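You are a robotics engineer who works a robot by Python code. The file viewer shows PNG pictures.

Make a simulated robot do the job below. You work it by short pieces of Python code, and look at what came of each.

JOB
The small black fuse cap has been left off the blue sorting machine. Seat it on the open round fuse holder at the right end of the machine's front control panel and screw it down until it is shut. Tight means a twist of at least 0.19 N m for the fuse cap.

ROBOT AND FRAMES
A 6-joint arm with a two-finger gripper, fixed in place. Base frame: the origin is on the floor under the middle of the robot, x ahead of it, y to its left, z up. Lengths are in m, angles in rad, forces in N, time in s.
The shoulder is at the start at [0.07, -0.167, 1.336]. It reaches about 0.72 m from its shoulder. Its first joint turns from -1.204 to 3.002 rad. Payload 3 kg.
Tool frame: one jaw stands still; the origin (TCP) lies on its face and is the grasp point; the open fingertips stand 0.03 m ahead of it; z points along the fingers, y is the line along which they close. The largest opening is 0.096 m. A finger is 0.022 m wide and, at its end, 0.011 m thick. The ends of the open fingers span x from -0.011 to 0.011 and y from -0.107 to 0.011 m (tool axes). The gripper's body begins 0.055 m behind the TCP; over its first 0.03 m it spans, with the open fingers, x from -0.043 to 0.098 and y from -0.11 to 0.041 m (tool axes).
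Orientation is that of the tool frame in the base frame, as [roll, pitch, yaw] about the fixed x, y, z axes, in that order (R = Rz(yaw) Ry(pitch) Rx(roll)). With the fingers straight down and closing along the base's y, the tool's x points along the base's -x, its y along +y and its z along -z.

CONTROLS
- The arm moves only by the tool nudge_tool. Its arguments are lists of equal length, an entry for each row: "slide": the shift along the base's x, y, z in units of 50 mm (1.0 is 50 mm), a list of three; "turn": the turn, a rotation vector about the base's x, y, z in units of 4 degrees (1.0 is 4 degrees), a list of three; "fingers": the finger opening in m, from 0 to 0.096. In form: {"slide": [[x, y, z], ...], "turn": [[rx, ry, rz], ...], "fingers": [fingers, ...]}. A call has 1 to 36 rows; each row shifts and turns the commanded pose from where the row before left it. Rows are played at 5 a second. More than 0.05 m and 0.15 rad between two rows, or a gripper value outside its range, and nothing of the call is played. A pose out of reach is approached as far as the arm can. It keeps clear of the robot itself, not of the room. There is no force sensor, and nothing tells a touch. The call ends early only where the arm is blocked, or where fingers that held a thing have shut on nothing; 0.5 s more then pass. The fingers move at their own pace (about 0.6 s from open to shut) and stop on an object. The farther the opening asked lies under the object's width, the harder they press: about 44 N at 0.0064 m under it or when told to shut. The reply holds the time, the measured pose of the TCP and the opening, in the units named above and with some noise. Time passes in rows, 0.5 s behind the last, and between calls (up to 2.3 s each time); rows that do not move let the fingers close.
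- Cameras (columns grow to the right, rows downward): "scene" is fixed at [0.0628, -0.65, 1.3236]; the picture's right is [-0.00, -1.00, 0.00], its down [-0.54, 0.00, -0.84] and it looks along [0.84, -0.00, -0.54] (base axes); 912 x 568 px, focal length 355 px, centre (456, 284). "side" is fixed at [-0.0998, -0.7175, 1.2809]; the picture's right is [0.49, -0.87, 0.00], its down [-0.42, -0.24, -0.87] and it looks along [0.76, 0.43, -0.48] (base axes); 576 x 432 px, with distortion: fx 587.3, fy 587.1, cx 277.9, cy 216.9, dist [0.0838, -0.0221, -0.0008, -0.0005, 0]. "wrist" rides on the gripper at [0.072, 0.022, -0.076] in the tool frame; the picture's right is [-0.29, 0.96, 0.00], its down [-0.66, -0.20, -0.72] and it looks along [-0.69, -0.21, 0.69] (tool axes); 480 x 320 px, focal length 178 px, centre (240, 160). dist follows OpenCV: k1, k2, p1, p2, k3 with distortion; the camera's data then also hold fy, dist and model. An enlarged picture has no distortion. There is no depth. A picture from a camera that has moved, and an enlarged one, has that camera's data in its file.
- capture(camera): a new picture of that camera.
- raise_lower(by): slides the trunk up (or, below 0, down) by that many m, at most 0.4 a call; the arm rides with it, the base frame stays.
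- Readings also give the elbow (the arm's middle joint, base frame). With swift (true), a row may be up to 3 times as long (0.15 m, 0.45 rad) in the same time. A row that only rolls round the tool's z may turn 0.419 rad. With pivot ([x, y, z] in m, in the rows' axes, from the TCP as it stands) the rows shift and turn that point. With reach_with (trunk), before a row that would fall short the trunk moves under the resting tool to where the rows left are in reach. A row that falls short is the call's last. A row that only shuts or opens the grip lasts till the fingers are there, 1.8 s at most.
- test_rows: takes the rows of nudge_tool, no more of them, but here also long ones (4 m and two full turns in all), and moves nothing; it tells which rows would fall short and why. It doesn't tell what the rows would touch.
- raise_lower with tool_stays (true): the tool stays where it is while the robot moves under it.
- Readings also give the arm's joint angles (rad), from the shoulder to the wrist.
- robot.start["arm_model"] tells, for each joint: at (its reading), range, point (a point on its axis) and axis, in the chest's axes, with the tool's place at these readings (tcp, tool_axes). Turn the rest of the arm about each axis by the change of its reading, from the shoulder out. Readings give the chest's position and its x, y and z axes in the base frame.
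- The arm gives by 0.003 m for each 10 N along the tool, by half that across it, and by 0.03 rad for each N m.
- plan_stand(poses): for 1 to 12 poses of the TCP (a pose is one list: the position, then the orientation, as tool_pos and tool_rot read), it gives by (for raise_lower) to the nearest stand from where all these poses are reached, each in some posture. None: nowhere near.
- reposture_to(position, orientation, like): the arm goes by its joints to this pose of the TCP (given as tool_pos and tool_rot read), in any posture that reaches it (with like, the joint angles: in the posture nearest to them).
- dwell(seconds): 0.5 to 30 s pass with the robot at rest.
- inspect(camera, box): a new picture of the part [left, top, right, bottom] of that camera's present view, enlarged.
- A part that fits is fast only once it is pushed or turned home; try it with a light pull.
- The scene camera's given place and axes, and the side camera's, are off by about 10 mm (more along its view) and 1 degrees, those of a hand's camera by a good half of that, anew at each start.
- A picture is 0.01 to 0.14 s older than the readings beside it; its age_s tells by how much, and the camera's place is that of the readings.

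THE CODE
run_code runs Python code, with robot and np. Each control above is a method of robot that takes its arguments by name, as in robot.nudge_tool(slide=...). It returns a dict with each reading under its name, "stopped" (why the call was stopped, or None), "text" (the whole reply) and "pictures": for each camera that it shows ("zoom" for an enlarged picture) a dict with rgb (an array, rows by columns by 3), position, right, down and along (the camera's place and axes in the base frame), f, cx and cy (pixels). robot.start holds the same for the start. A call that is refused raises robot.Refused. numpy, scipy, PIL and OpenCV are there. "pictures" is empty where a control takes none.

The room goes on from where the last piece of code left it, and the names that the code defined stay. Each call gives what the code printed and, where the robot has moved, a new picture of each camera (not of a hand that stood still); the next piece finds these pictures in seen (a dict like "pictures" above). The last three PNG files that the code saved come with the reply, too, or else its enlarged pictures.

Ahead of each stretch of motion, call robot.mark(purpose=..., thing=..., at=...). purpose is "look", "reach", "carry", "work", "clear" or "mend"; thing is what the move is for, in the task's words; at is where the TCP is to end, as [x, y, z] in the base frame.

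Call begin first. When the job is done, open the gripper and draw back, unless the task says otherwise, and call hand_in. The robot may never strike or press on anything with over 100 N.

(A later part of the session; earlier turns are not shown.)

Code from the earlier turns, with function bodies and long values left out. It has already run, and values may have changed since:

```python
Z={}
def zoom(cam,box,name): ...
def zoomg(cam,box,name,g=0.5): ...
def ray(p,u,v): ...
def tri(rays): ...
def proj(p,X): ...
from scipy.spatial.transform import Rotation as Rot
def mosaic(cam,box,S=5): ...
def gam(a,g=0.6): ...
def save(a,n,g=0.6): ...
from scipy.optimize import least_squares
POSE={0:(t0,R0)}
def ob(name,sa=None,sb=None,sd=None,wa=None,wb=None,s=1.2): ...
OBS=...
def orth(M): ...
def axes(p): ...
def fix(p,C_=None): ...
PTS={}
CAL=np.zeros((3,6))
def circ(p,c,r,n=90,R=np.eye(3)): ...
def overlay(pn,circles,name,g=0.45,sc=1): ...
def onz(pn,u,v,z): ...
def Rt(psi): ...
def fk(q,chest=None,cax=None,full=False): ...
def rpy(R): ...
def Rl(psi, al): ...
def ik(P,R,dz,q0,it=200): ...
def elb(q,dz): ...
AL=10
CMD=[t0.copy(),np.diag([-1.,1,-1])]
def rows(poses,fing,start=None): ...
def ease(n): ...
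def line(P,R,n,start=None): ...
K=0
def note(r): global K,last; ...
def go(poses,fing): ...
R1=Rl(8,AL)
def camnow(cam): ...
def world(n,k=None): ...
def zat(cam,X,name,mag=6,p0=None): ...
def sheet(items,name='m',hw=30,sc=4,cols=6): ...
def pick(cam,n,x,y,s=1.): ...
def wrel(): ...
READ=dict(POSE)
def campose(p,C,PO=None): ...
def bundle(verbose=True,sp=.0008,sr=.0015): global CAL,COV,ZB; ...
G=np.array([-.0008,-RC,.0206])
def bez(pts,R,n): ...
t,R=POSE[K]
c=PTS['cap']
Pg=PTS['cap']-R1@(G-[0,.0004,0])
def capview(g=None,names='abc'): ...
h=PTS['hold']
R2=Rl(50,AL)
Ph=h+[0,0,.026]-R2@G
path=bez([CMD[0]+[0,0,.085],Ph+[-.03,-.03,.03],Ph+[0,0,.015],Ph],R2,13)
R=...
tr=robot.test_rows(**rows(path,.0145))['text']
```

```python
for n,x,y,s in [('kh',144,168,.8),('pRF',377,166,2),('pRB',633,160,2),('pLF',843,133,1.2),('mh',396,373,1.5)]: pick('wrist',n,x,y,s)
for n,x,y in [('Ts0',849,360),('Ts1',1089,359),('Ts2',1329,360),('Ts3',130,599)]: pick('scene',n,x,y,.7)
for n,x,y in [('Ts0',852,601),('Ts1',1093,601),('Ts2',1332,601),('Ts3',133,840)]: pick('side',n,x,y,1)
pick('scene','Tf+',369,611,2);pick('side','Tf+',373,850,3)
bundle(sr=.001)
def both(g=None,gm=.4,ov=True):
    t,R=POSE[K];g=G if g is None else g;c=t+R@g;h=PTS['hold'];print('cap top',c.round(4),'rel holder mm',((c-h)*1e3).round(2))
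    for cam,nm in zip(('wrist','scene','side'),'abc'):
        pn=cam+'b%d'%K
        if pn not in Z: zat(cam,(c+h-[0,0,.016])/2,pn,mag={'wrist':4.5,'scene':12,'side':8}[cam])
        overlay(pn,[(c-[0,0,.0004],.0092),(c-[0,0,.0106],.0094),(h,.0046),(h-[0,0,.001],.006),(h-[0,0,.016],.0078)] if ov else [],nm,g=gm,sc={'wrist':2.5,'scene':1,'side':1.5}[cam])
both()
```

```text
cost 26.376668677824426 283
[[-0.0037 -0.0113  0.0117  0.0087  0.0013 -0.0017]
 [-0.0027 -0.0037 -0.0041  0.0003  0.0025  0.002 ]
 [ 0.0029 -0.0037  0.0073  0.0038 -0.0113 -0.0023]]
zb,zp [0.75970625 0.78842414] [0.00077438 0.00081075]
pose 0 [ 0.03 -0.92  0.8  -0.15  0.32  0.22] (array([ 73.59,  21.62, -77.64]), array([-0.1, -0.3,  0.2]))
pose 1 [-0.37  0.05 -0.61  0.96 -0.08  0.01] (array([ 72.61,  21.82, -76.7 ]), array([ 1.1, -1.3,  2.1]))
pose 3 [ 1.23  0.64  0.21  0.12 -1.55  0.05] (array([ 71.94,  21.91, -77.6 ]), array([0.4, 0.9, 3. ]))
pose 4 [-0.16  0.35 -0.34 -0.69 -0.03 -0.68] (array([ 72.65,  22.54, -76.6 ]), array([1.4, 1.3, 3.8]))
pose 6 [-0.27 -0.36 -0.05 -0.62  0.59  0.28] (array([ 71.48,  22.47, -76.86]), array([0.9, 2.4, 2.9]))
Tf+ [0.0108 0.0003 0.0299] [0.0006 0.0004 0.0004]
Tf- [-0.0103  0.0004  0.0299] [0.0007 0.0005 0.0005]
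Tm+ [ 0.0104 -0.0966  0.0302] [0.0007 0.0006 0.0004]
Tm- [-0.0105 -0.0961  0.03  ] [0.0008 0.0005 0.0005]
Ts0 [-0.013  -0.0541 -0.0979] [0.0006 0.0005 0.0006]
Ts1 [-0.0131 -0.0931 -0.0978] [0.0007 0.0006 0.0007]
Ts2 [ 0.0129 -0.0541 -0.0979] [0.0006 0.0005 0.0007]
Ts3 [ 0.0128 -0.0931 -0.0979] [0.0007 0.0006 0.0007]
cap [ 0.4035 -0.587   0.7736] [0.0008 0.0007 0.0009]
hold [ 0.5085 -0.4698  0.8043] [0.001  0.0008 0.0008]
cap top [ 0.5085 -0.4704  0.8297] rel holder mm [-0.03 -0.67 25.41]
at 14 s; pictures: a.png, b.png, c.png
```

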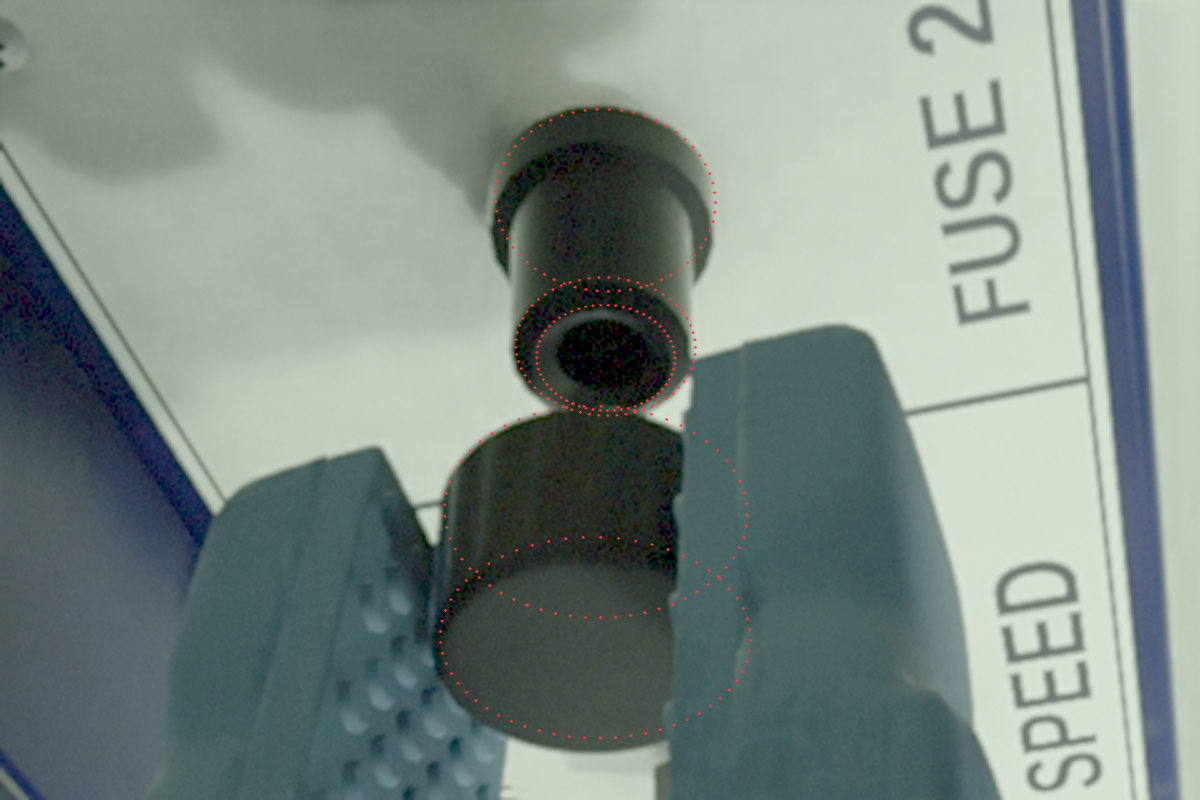

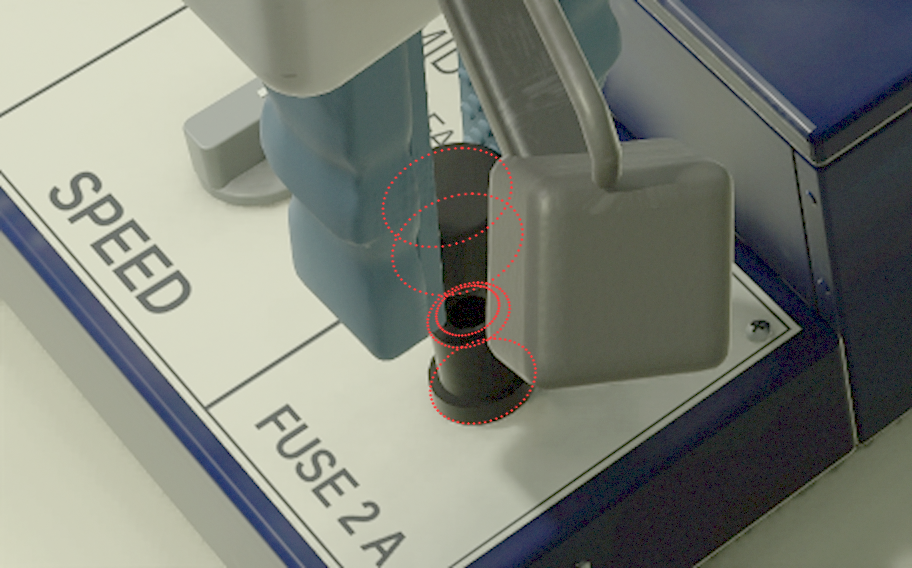

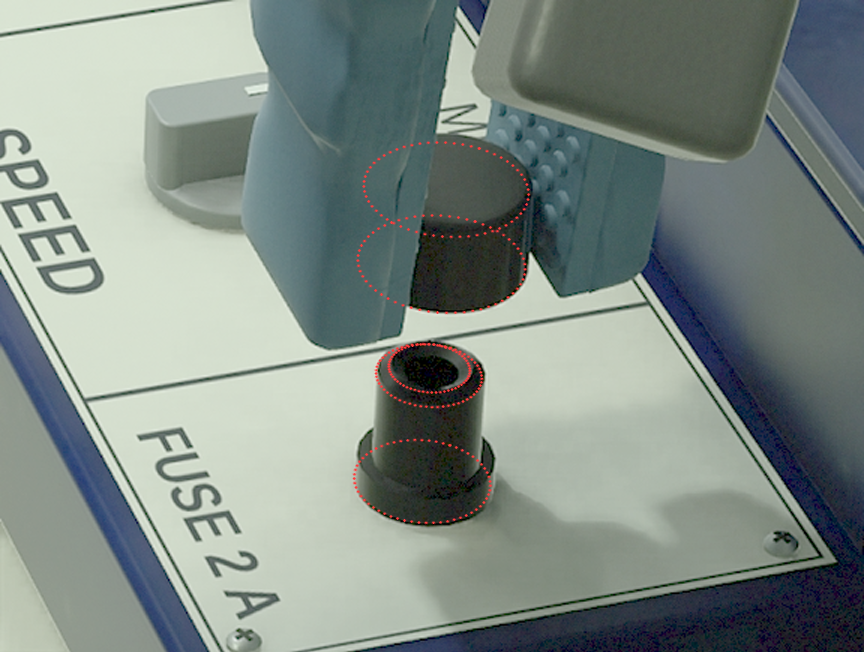

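```python
G=np.array([-.0011,-.0096,.0203]);h=PTS['hold']
CMD[0]=POSE[K][0].copy();CMD[1]=Rot.from_rotvec([0,-.0075,0]).as_matrix()@R2
def at(ps,dz,off=(0,0,0),g=None):
    R=Rl(ps,AL);return (h+[0,0,dz]+np.array(off)-R@(G if g is None else g),R)
P,R=at(50,.008)
path=bez([P+[0,0,.012],P],R,6)
r=go(path,.0145)
sheet([('wrist',n) for n in 'kh pRF pRB mh'.split()]+[(c,n) for c in('scene','side') for n in 'Ts0 Ts1 Ts2 Ts3'.split()])
both(ov=False)
import os;os.remove('b.png')
```

```text
K 7 stopped None
time: 15.7 | tool_pos: [0.4996, -0.4679, 0.8306] | tool_rot: [3.136, 0.17, -2.267] | gripper_width: 0.0177 | joint angles: [1.063, 0.604, 0.0, 0.712, 0.463, -1.801, -1.293] | elbow: [0.2718, -0.3157, 0.9874] | joints allow a turn about the tool's z of: [4.189, -1.571] | trunk travel left (down, up): [-0.643, 0.297] | chest position: [0.0008, -0.0026, 1.065] | chest axes: [[1.0, 0.0, -0.0014], [0.0, 1.0, 0.0028], [0.0014, -0.0028, 1.0]]
meas-cmd mm [ 1.41 -0.78 -1.48] mrad [0.1 7.1 2.9]  meas-fk [ 0.82 -4.25 -0.84] [0.3 1.9 2.1]
cap top [ 0.5098 -0.4705  0.8107] rel holder mm [ 1.27 -0.75  6.45]
at 16 s; pictures: scene, wrist, side, m.png, a.png, c.png
```

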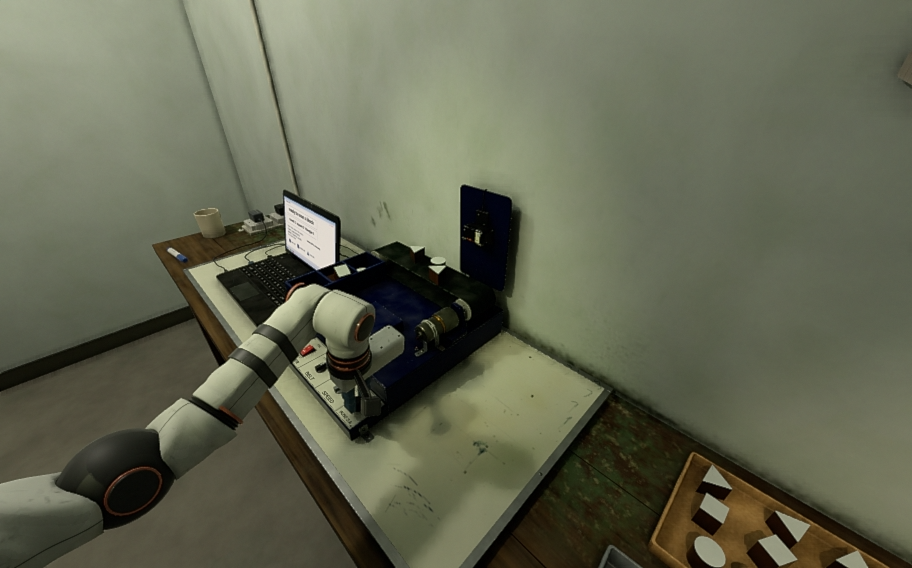

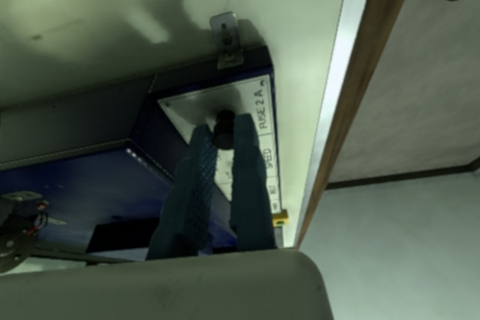

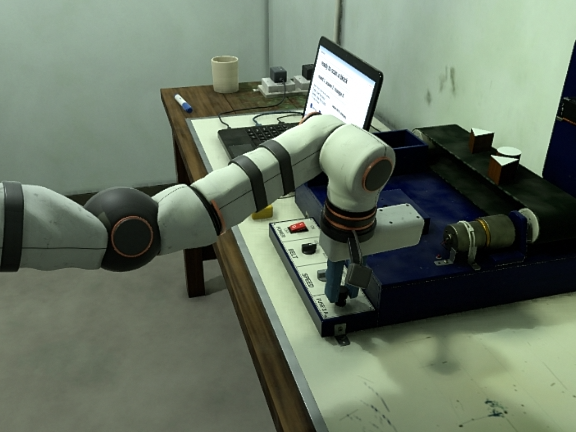

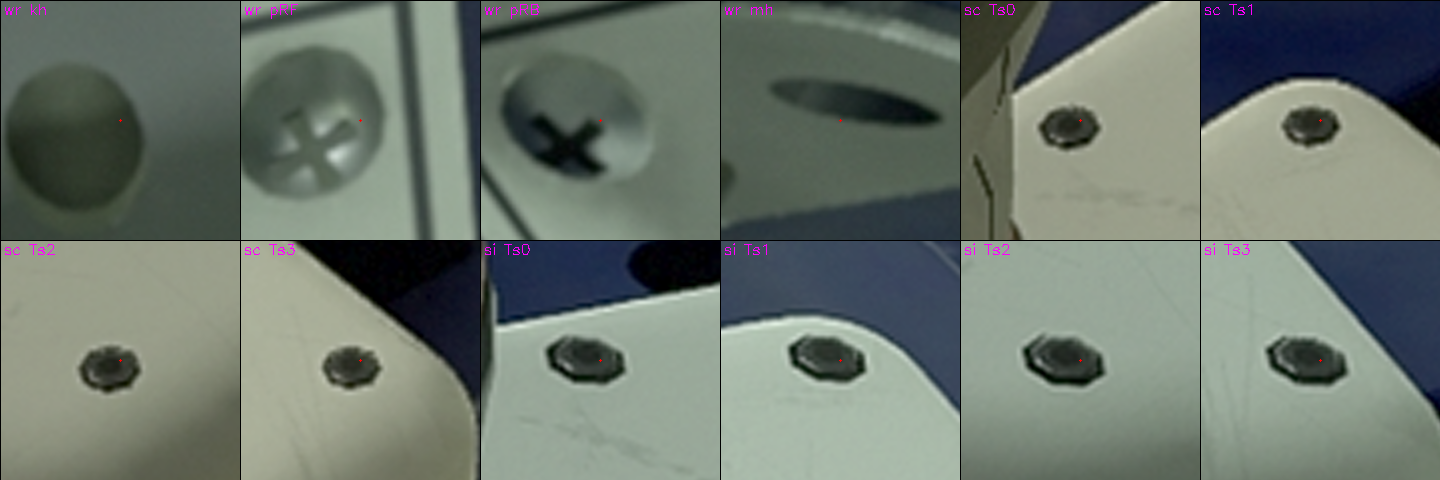

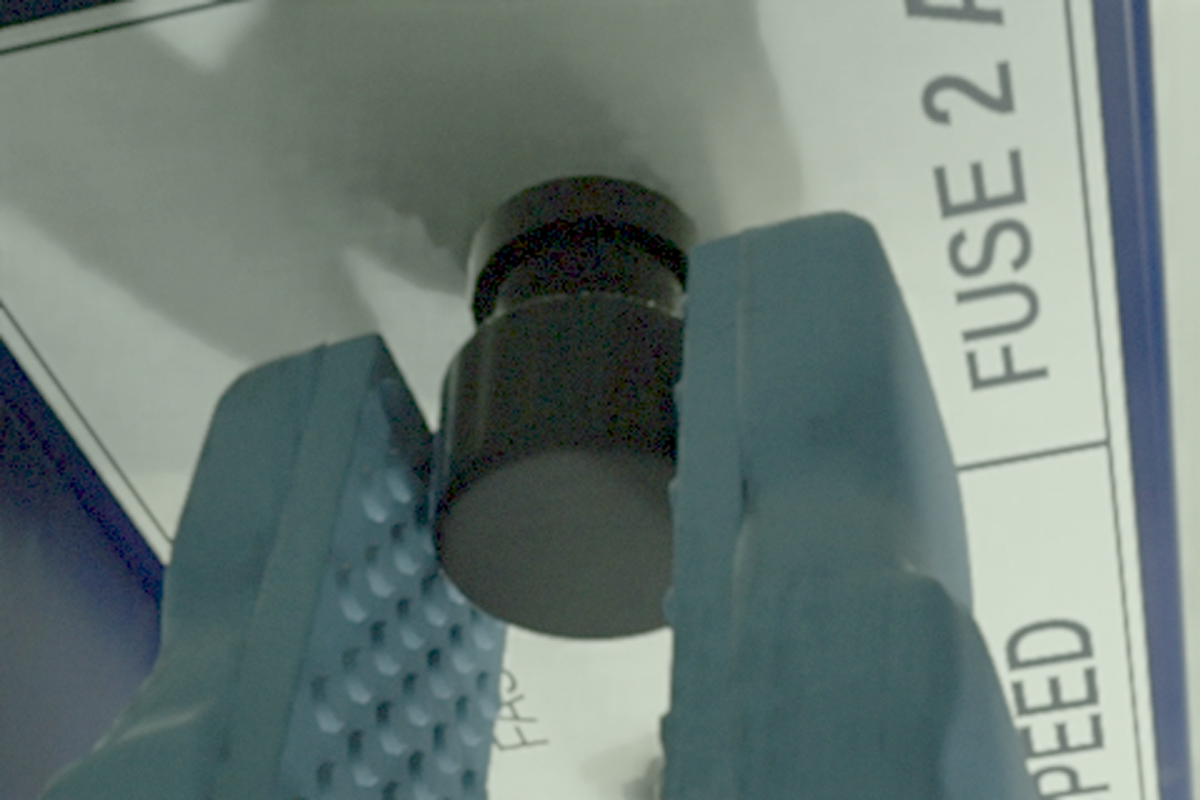

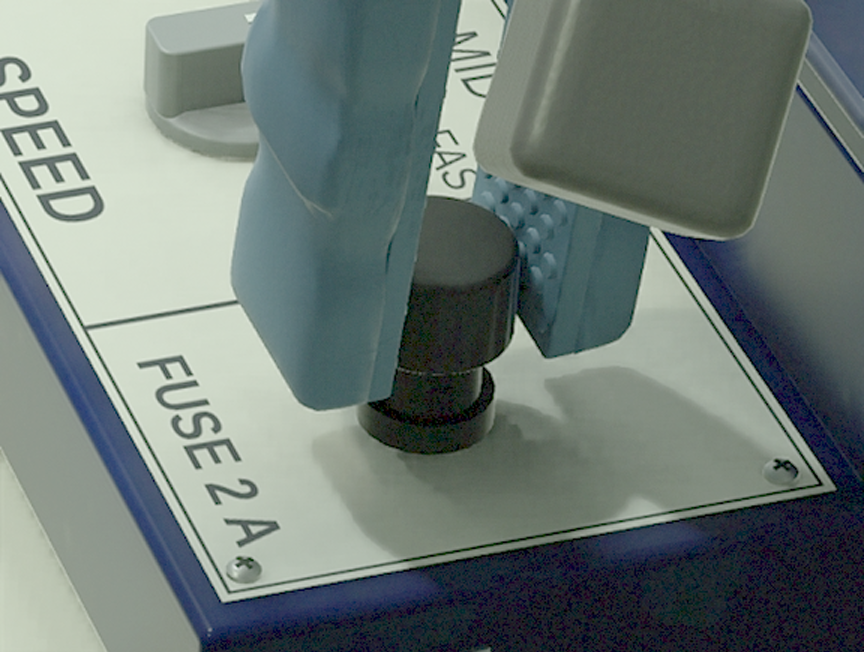

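```python
def solvepose():
    READ.setdefault(K,POSE[K]);ob=[o for o in OBS if Z[o[1]]['k']==K]
    def po(d):return (READ[K][0]+d[:3],Rot.from_rotvec(d[3:]).as_matrix()@READ[K][1])
    def res(d):
        PO={K:po(d)};t,R=PO[K];r=[]
        for n,pn,u,v,s in ob:
            X=PTS[n];p=Z[pn]
            if n[0]=='T':X=t+R@X
            o,A=campose(p,CAL,PO);e=A.T@(X-o)
            r+=[(p['cx']+p['f']*e[0]/e[2]-u)/s,(p['cy']+p['f']*e[1]/e[2]-v)/s]
        return np.r_[r,d[:3]/.001,d[3:]/.0015]
    s=least_squares(res,np.zeros(6),loss='soft_l1',x_scale=.001);POSE[K]=po(s.x);t,R=POSE[K]
    print('cost',round(s.cost,2),len(ob),'corr',(s.x*1e3).round(2),'sd',(np.sqrt(np.diag(np.linalg.inv(s.jac.T@s.jac)))*1e3).round(2))
    print('grip point - holder mm',((t+R@G-h)*1e3).round(2),'cmd',((CMD[0]+CMD[1]@G-h)*1e3).round(2),'rot err mrad',(Rot.from_matrix(R@CMD[1].T).as_rotvec()*1e3).round(1))
for n,x,y,s in [('kh',76,152,1.5),('pRF',312,134,2),('pRB',573,131,2),('mh',856,103,1.5)]: pick('wrist',n,x,y,s)
for n,x,y in [('Ts0',1070,125),('Ts1',1312,124),('Ts2',110,367),('Ts3',352,365)]: pick('scene',n,x,y,.7)
for n,x,y in [('Ts0',587,356),('Ts1',828,354),('Ts2',1066,356),('Ts3',1308,356)]: pick('side',n,x,y,1)
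solvepose();both();os.remove('b.png')
```

```text
cost 2.25 12 corr [-1.43  0.37  0.89  0.65 -0.77 -0.3 ] sd [0.15 0.07 0.15 0.85 1.08 0.99]
grip point - holder mm [-0.15 -0.37  7.35] cmd [0. 0. 8.] rot err mrad [0.7 6.4 2.6]
cap top [ 0.5084 -0.4701  0.8116] rel holder mm [-0.15 -0.37  7.35]
at 16 s; pictures: a.png, c.png
```

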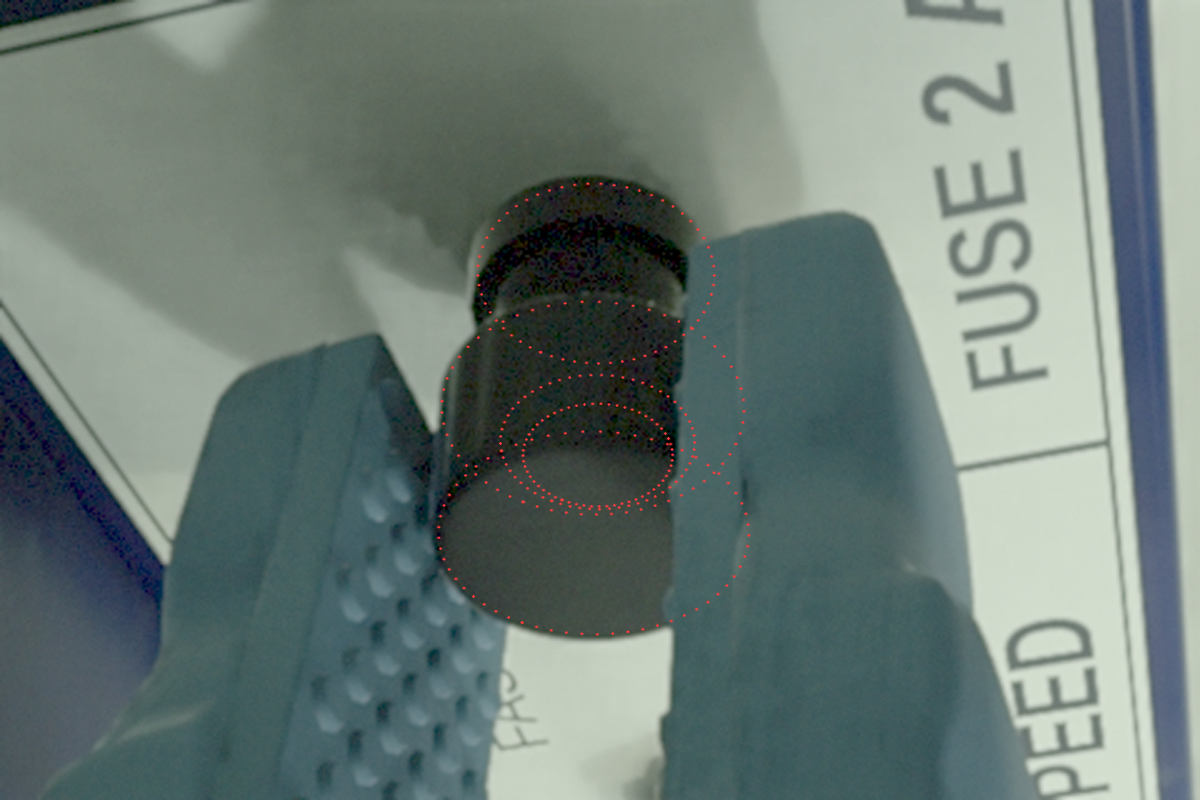

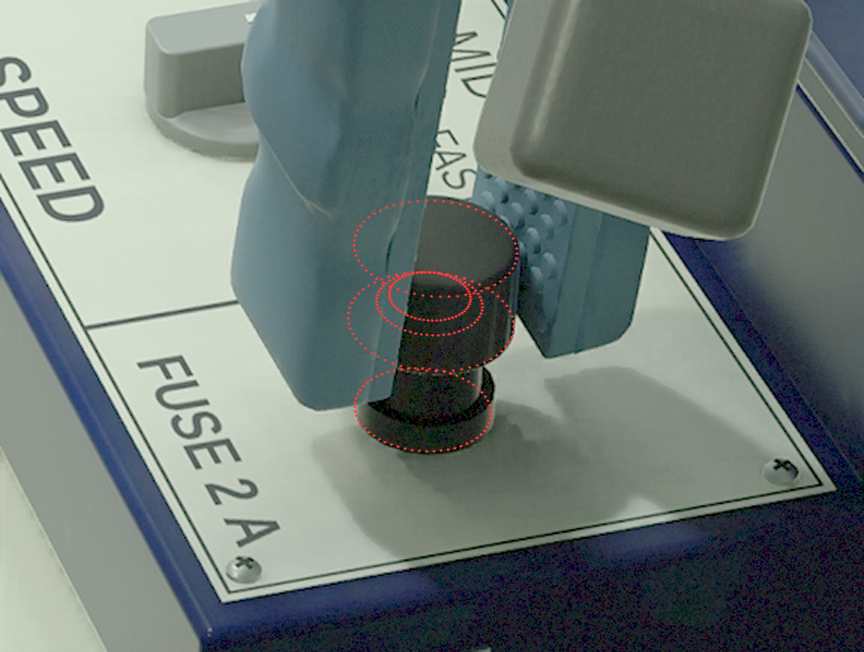

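```python
OFF=np.array([.0002,.0002,0])
CMD[1]=Rot.from_rotvec([0,.003,0]).as_matrix()@CMD[1]
P,R=at(50,.003,OFF)
r=go(line(P,R,4),.0145)
sheet([('wrist',n) for n in 'kh pRF pRB mh'.split()]+[(c,n) for c in('scene','side') for n in 'Ts0 Ts1 Ts2 Ts3'.split()])
both(ov=False);os.remove('b.png')
```

```text
K 8 stopped None
time: 16.7 | tool_pos: [0.4996, -0.4669, 0.8272] | tool_rot: [3.138, 0.17, -2.267] | gripper_width: 0.0177 | joint angles: [1.051, 0.604, 0.0, 0.717, 0.468, -1.792, -1.293] | elbow: [0.2698, -0.317, 0.9817] | joints allow a turn about the tool's z of: [4.189, -1.571] | trunk travel left (down, up): [-0.643, 0.297] | chest position: [0.0009, -0.0026, 1.065] | chest axes: [[1.0, 0.0001, -0.0015], [-0.0001, 1.0, 0.0028], [0.0015, -0.0028, 1.0]]
meas-cmd mm [1.21 0.02 0.12] mrad [-1.2  5.6  2.5]  meas-fk [ 0.67 -3.39 -0.31] [0.8 2.7 0.4]
cap top [ 0.5098 -0.4695  0.8073] rel holder mm [1.3  0.22 3.07]
at 17 s; pictures: scene, wrist, side, m.png, a.png, c.png
```

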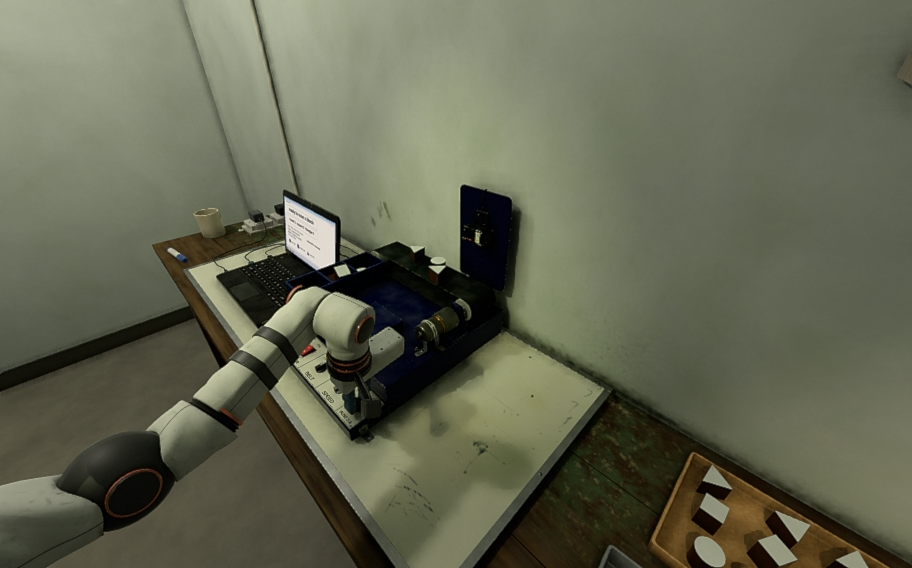

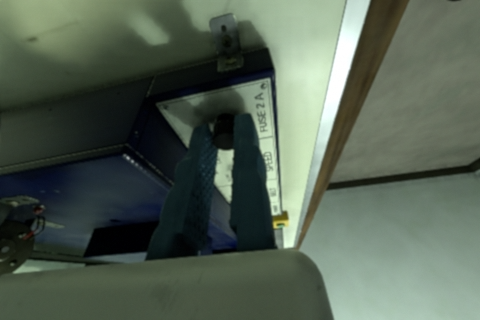

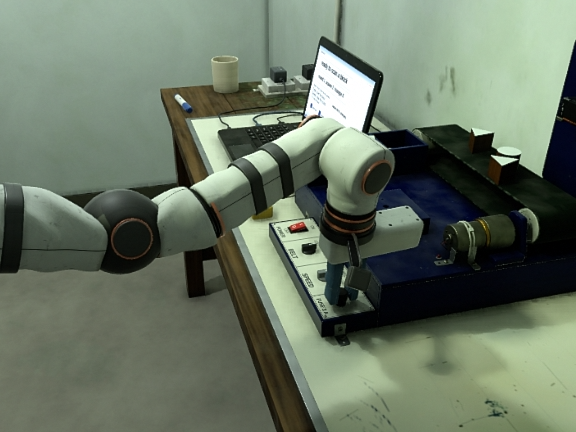

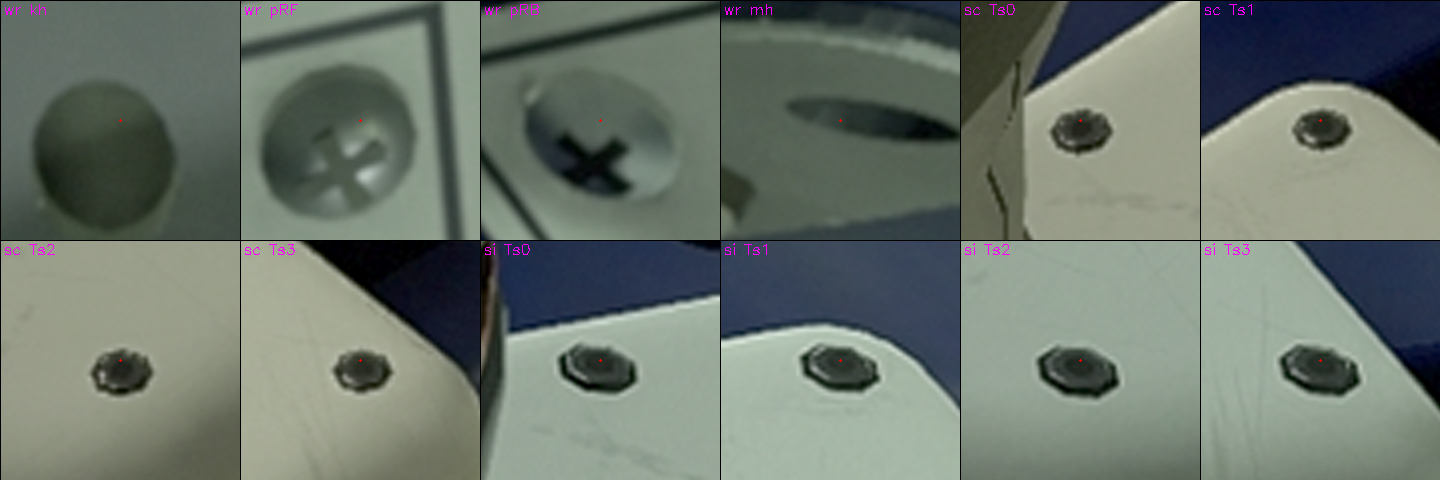

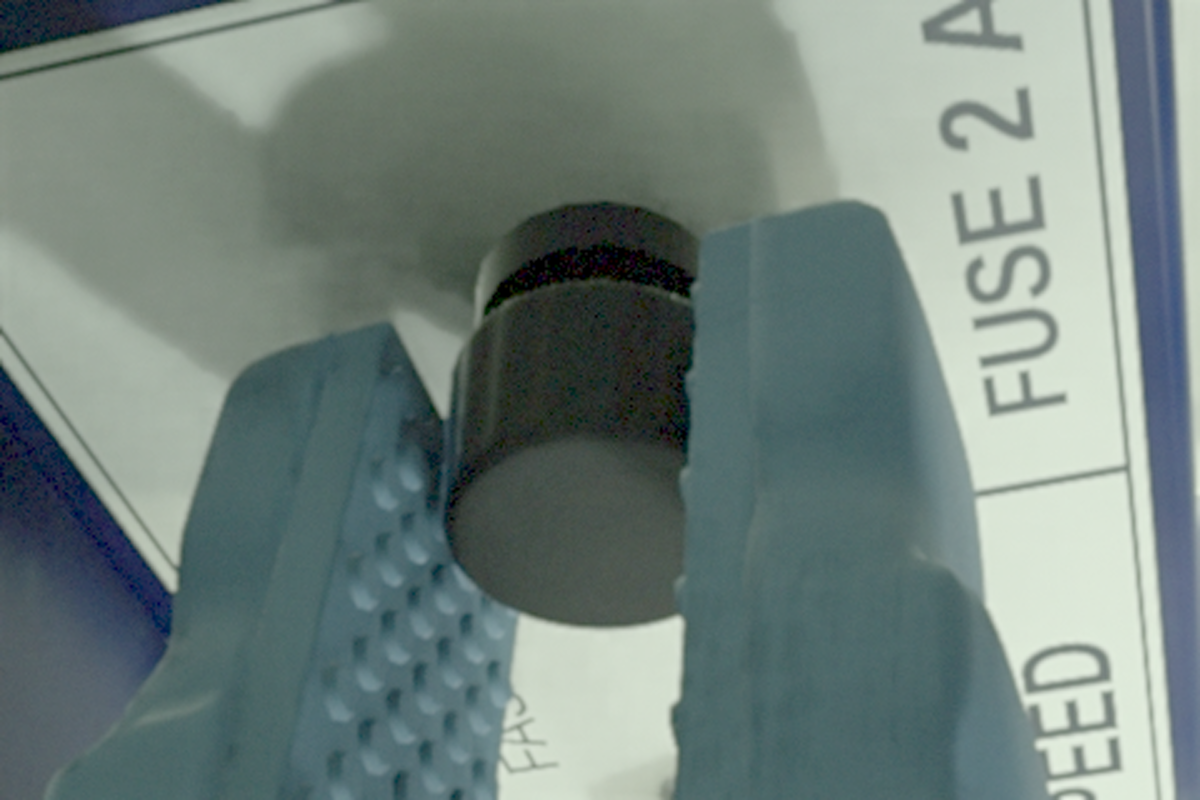

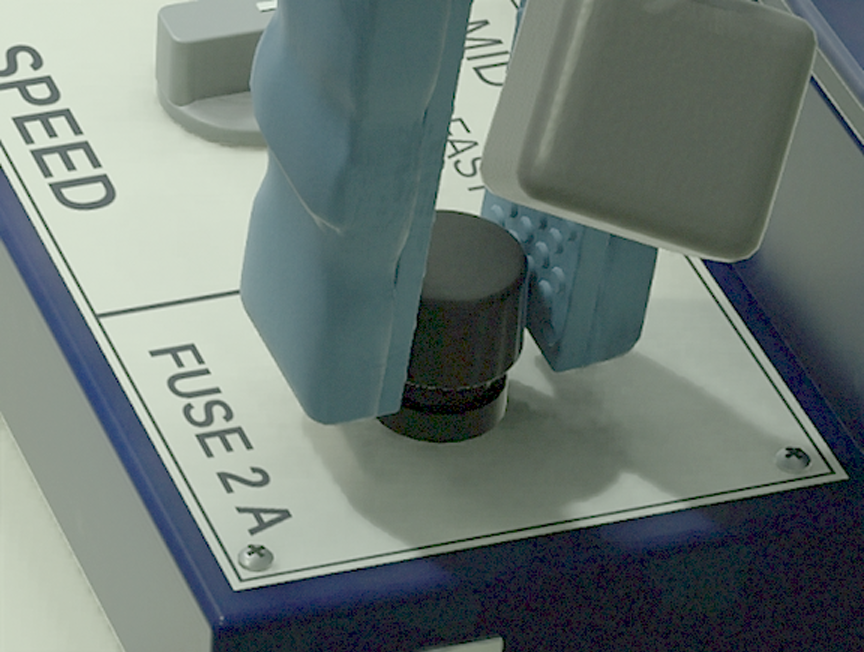

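```python
for n,x,y,s in [('kh',105,170,1.5),('pRF',340,153,2),('pRB',598,148,2),('mh',875,119,1.5)]: pick('wrist',n,x,y,s)
for n,x,y in [('Ts0',1082,129),('Ts1',1323,128),('Ts2',122,370),('Ts3',363,369)]: pick('scene',n,x,y,.7)
for n,x,y in [('Ts0',599,365),('Ts1',841,364),('Ts2',1079,367),('Ts3',1322,366)]: pick('side',n,x,y,1)
solvepose()
def turn(p0,p1,z0,z1,n,off=None,g=None):
    return [at(p0+(p1-p0)*s,z0+(z1-z0)*s,OFF if off is None else off,g) for s in trap(n)]
def trap(n,k=2):
    w=np.ones(n)
    for i in range(min(k,n//2)):w[i]=w[-1-i]=(i+1)/(k+1)
    return np.cumsum(w)/w.sum()
q=last['joint angles']
for p,R in turn(50,-90,.001,0,14):
    q,e=ik(p+[0,.003,.001],R,-.27,q);print(q.round(2),round(e,4))
```

```text
cost 2.02 12 corr [-1.22 -0.32  0.37  0.83 -0.77  0.03] sd [0.15 0.07 0.15 0.87 1.12 0.99]
grip point - holder mm [ 0.09 -0.08  3.45] cmd [0.2 0.2 3. ] rot err mrad [-0.4  4.9  2.6]
[ 1.01  0.61  0.    0.78  0.5  -1.8  -1.2 ] 0.0
[ 0.96  0.62  0.    0.86  0.52 -1.8  -1.04] 0.0
[ 0.9   0.62  0.    0.95  0.53 -1.8  -0.8 ] 0.0
[ 0.87  0.62  0.    1.01  0.51 -1.79 -0.57] 0.0
[ 0.84  0.6   0.    1.04  0.48 -1.79 -0.35] 0.0
[ 0.84  0.59  0.    1.06  0.44 -1.78 -0.14] 0.0
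[ 0.84  0.57  0.    1.05  0.38 -1.78  0.06] 0.0
[ 0.86  0.54  0.    1.03  0.32 -1.77  0.25] 0.0
[ 0.89  0.52  0.    0.98  0.26 -1.76  0.44] 0.0
[ 0.93  0.49  0.    0.92  0.2  -1.75  0.63] 0.0
[ 0.98  0.47  0.    0.83  0.14 -1.74  0.81] 0.0
[ 1.04  0.45  0.    0.73  0.08 -1.71  1.  ] 0.0
[ 1.09  0.44  0.    0.63  0.04 -1.69  1.12] 0.0
[ 1.12  0.44  0.    0.58  0.02 -1.67  1.18] 0.0
at 17 s; pictures: none, as the robot has not moved
```

```python
path=turn(50,-85,.0024,.0019,18)
tr=robot.test_rows(**rows(path,.0145))['text'];print(tr)
if tr.startswith('every'):
    robot.mark(purpose='work',thing='fuse cap',at=path[-1][0].tolist())
    r=go(path,.0145)
    wrel()
    sheet([('wrist',n) for n in 'bA bB bC bF bG fs pRF pRB mh led'.split()]+[(c,n) for c in('scene','side') for n in 'Ts0 Ts1 Ts2 Ts3'.split()])
    both(ov=False);os.remove('b.png')
```

```text
every row is in reach
K 9 stopped None
time: 20.5 | tool_pos: [0.5172, -0.4645, 0.8257] | tool_rot: [-3.138, 0.175, 1.66] | gripper_width: 0.0177 | joint angles: [1.094, 0.443, 0.0, 0.634, 0.038, -1.688, 1.098] | elbow: [0.2911, -0.2795, 0.981] | joints allow a turn about the tool's z of: [1.92, -4.014] | trunk travel left (down, up): [-0.643, 0.297] | chest position: [-0.0, -0.0025, 1.065] | chest axes: [[1.0, -0.0001, -0.0006], [0.0001, 1.0, 0.0028], [0.0006, -0.0028, 1.0]]
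meas-cmd mm [-0.67 -0.37 -0.28] mrad [-0.8  3.5  1.3]  meas-fk [ 0.06 -3.18 -0.65] [ 3.8 -0.4  1.3]
6 [ 71.48  22.47 -76.86] [-552.6 -747.3 1753.9]
9 [ 72.71  22.89 -76.92] [-552.1 -750.1 1753.6]
cap top [ 0.508  -0.47    0.8059] rel holder mm [-0.53 -0.2   1.66]
at 20 s; pictures: scene, wrist, side, m.png, a.png, c.png
```

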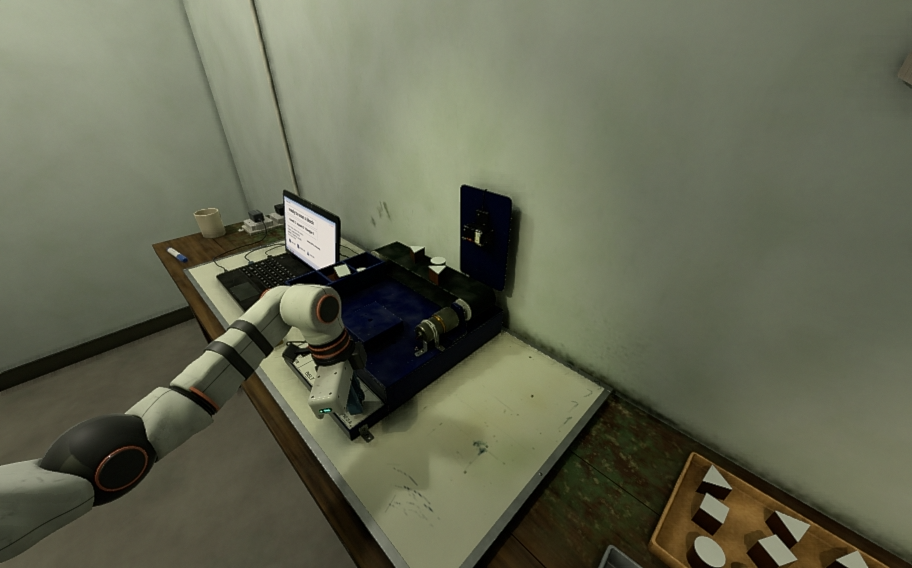

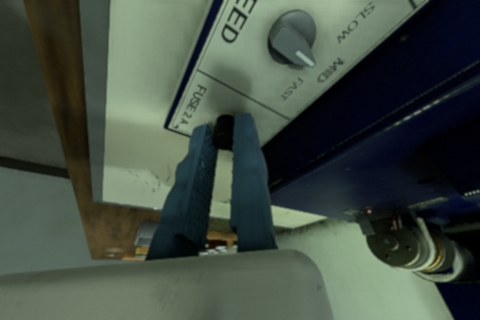

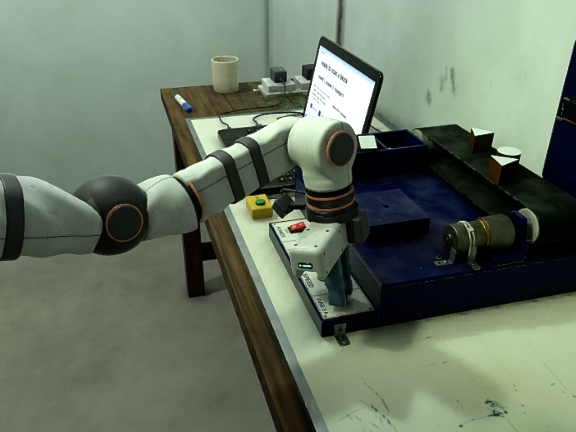

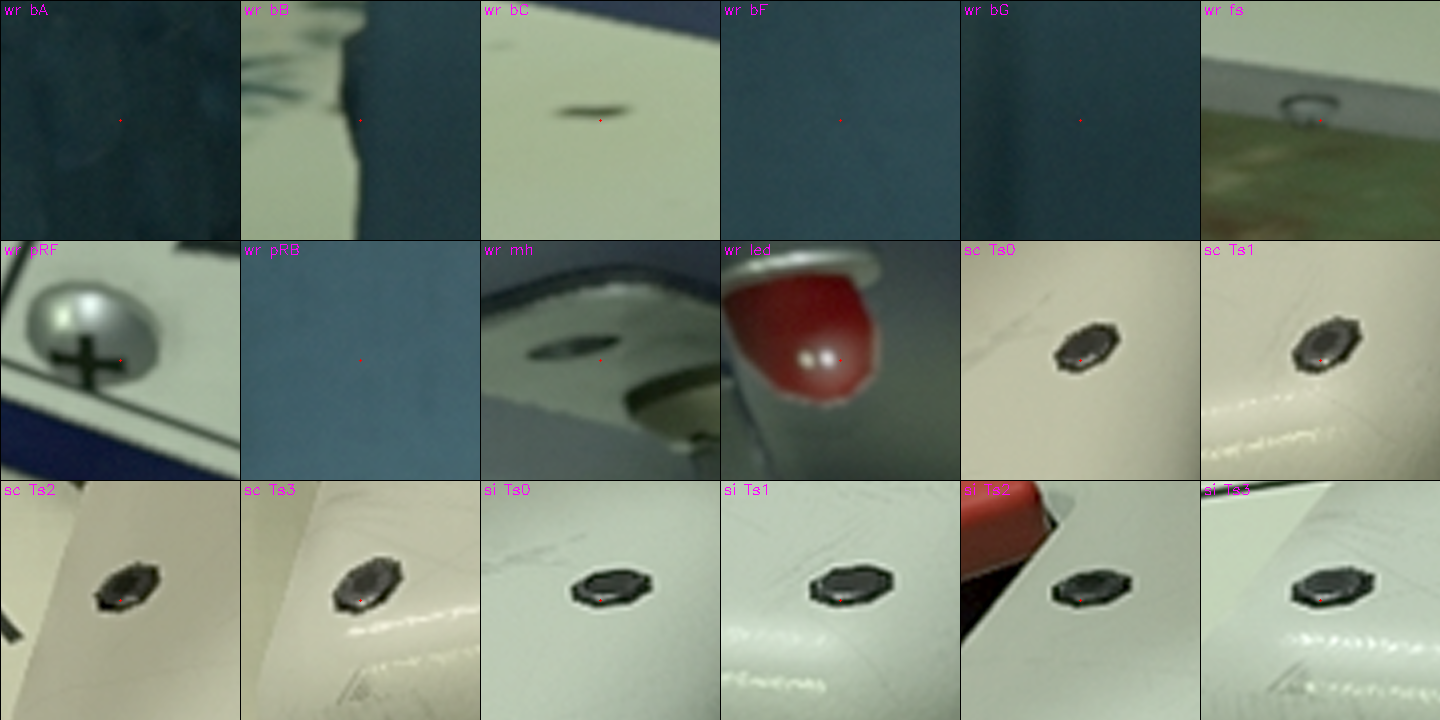

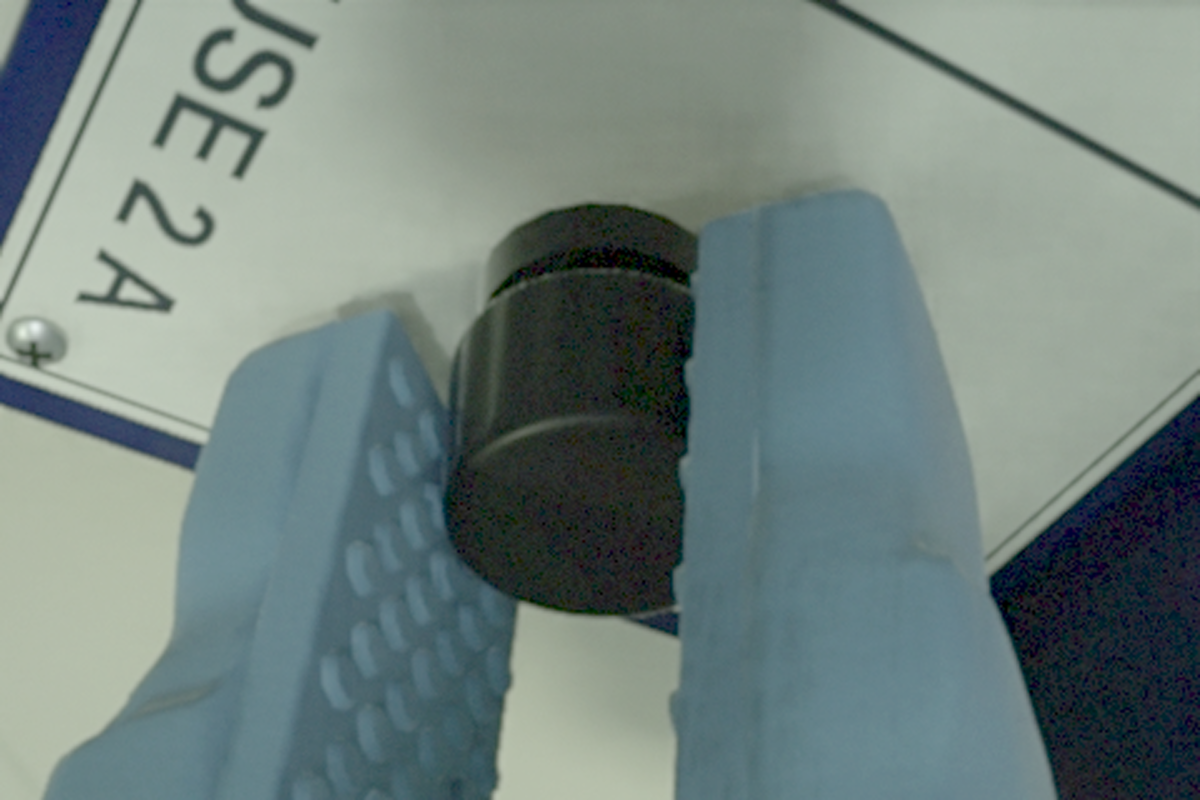

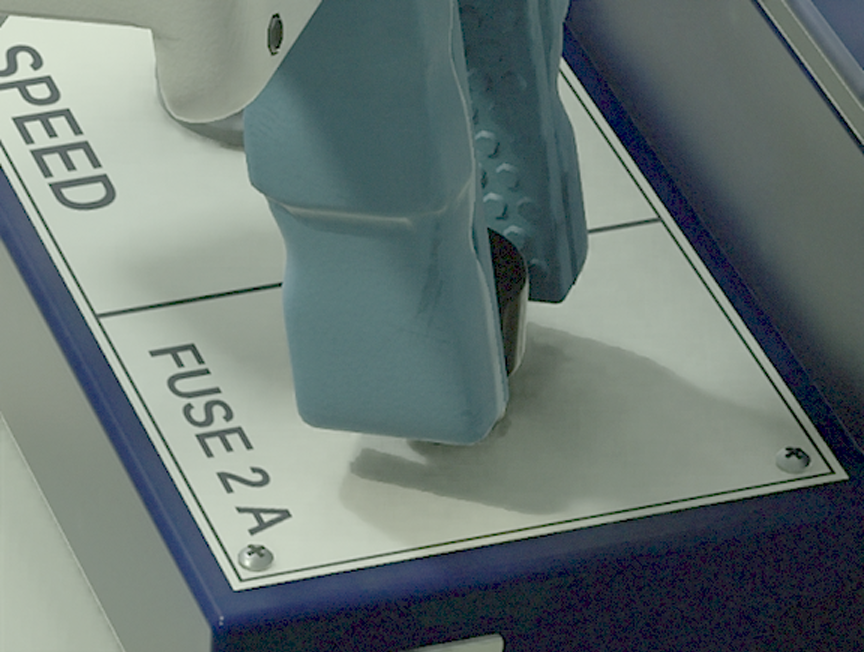

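```python
for n,x,y,s in [('bC',594,111,1),('fs',1310,113,2),('pRF',91,346,2),('mh',573,348,1.2)]: pick('wrist',n,x,y,s)
for n,x,y in [('Ts0',1087,346),('Ts1',1326,343),('Ts2',128,586),('Ts3',367,583)]: pick('scene',n,x,y,.7)
for n,x,y in [('Ts0',611,584),('Ts1',851,582),('Ts2',1091,584),('Ts3',1333,583)]: pick('side',n,x,y,1)
solvepose()
```

```text
cost 2.13 12 corr [ 0.83 -0.29  0.5  -0.5   0.13 -0.23] sd [0.15 0.1  0.15 0.93 0.9  0.93]
grip point - holder mm [ 0.29 -0.49  2.16] cmd [0.2 0.2 1.9] rot err mrad [-1.3  3.6  1.1]
at 20 s; pictures: none, as the robot has not moved
```

```python
def back(p0,p1,z0,z1,n=18):
    out=[(CMD[0].copy(),CMD[1].copy())]
    for i,s in enumerate(trap(n)):
        gap=.0035*min(1,(i+1)/1.5,(n-1-i)/2.5)+(.0002 if i==n-1 else 0)
        out.append(at(p0+(p1-p0)*s,z0+(z1-z0)*s,OFF,G-[0,gap,0]))
    return out
path=back(-85,50,.002,.0026)
tr=robot.test_rows(**rows(path,.027))['text'];print(tr)
if tr.startswith('every'):
    robot.mark(purpose='reach',thing='fuse cap',at=path[-1][0].tolist())
    r=go(path,.027)
    wrel()
    sheet([('wrist',n) for n in 'kh pRF pRB mh'.split()]+[(c,n) for c in('scene','side') for n in 'Ts0 Ts1 Ts2 Ts3'.split()])
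    both(ov=False);os.remove('b.png')
```

```text
every row is in reach
K 10 stopped None
time: 25.0 | tool_pos: [0.4985, -0.4667, 0.8274] | tool_rot: [3.132, 0.171, -2.269] | gripper_width: 0.0273 | joint angles: [1.045, 0.604, 0.0, 0.724, 0.471, -1.798, -1.288] | elbow: [0.2676, -0.3149, 0.9815] | joints allow a turn about the tool's z of: [4.189, -1.571] | trunk travel left (down, up): [-0.643, 0.297] | chest position: [0.0005, -0.0023, 1.065] | chest axes: [[1.0, 0.0, -0.0011], [0.0, 1.0, 0.0026], [0.0011, -0.0026, 1.0]]
meas-cmd mm [0.26 0.09 0.72] mrad [3.4 9.5 1.6]  meas-fk [ 0.93 -4.28  0.47] [3.5 2.  0.7]
9 [ 73.12  22.05 -76.52] [-551.8 -749.5 1753.6]
10 [ 71.81  23.   -75.1 ] [-551.3 -753.  1751.3]
cap top [ 0.5086 -0.4693  0.8075] rel holder mm [0.12 0.5  3.22]
at 25 s; pictures: scene, wrist, side, m.png, a.png, c.png
```

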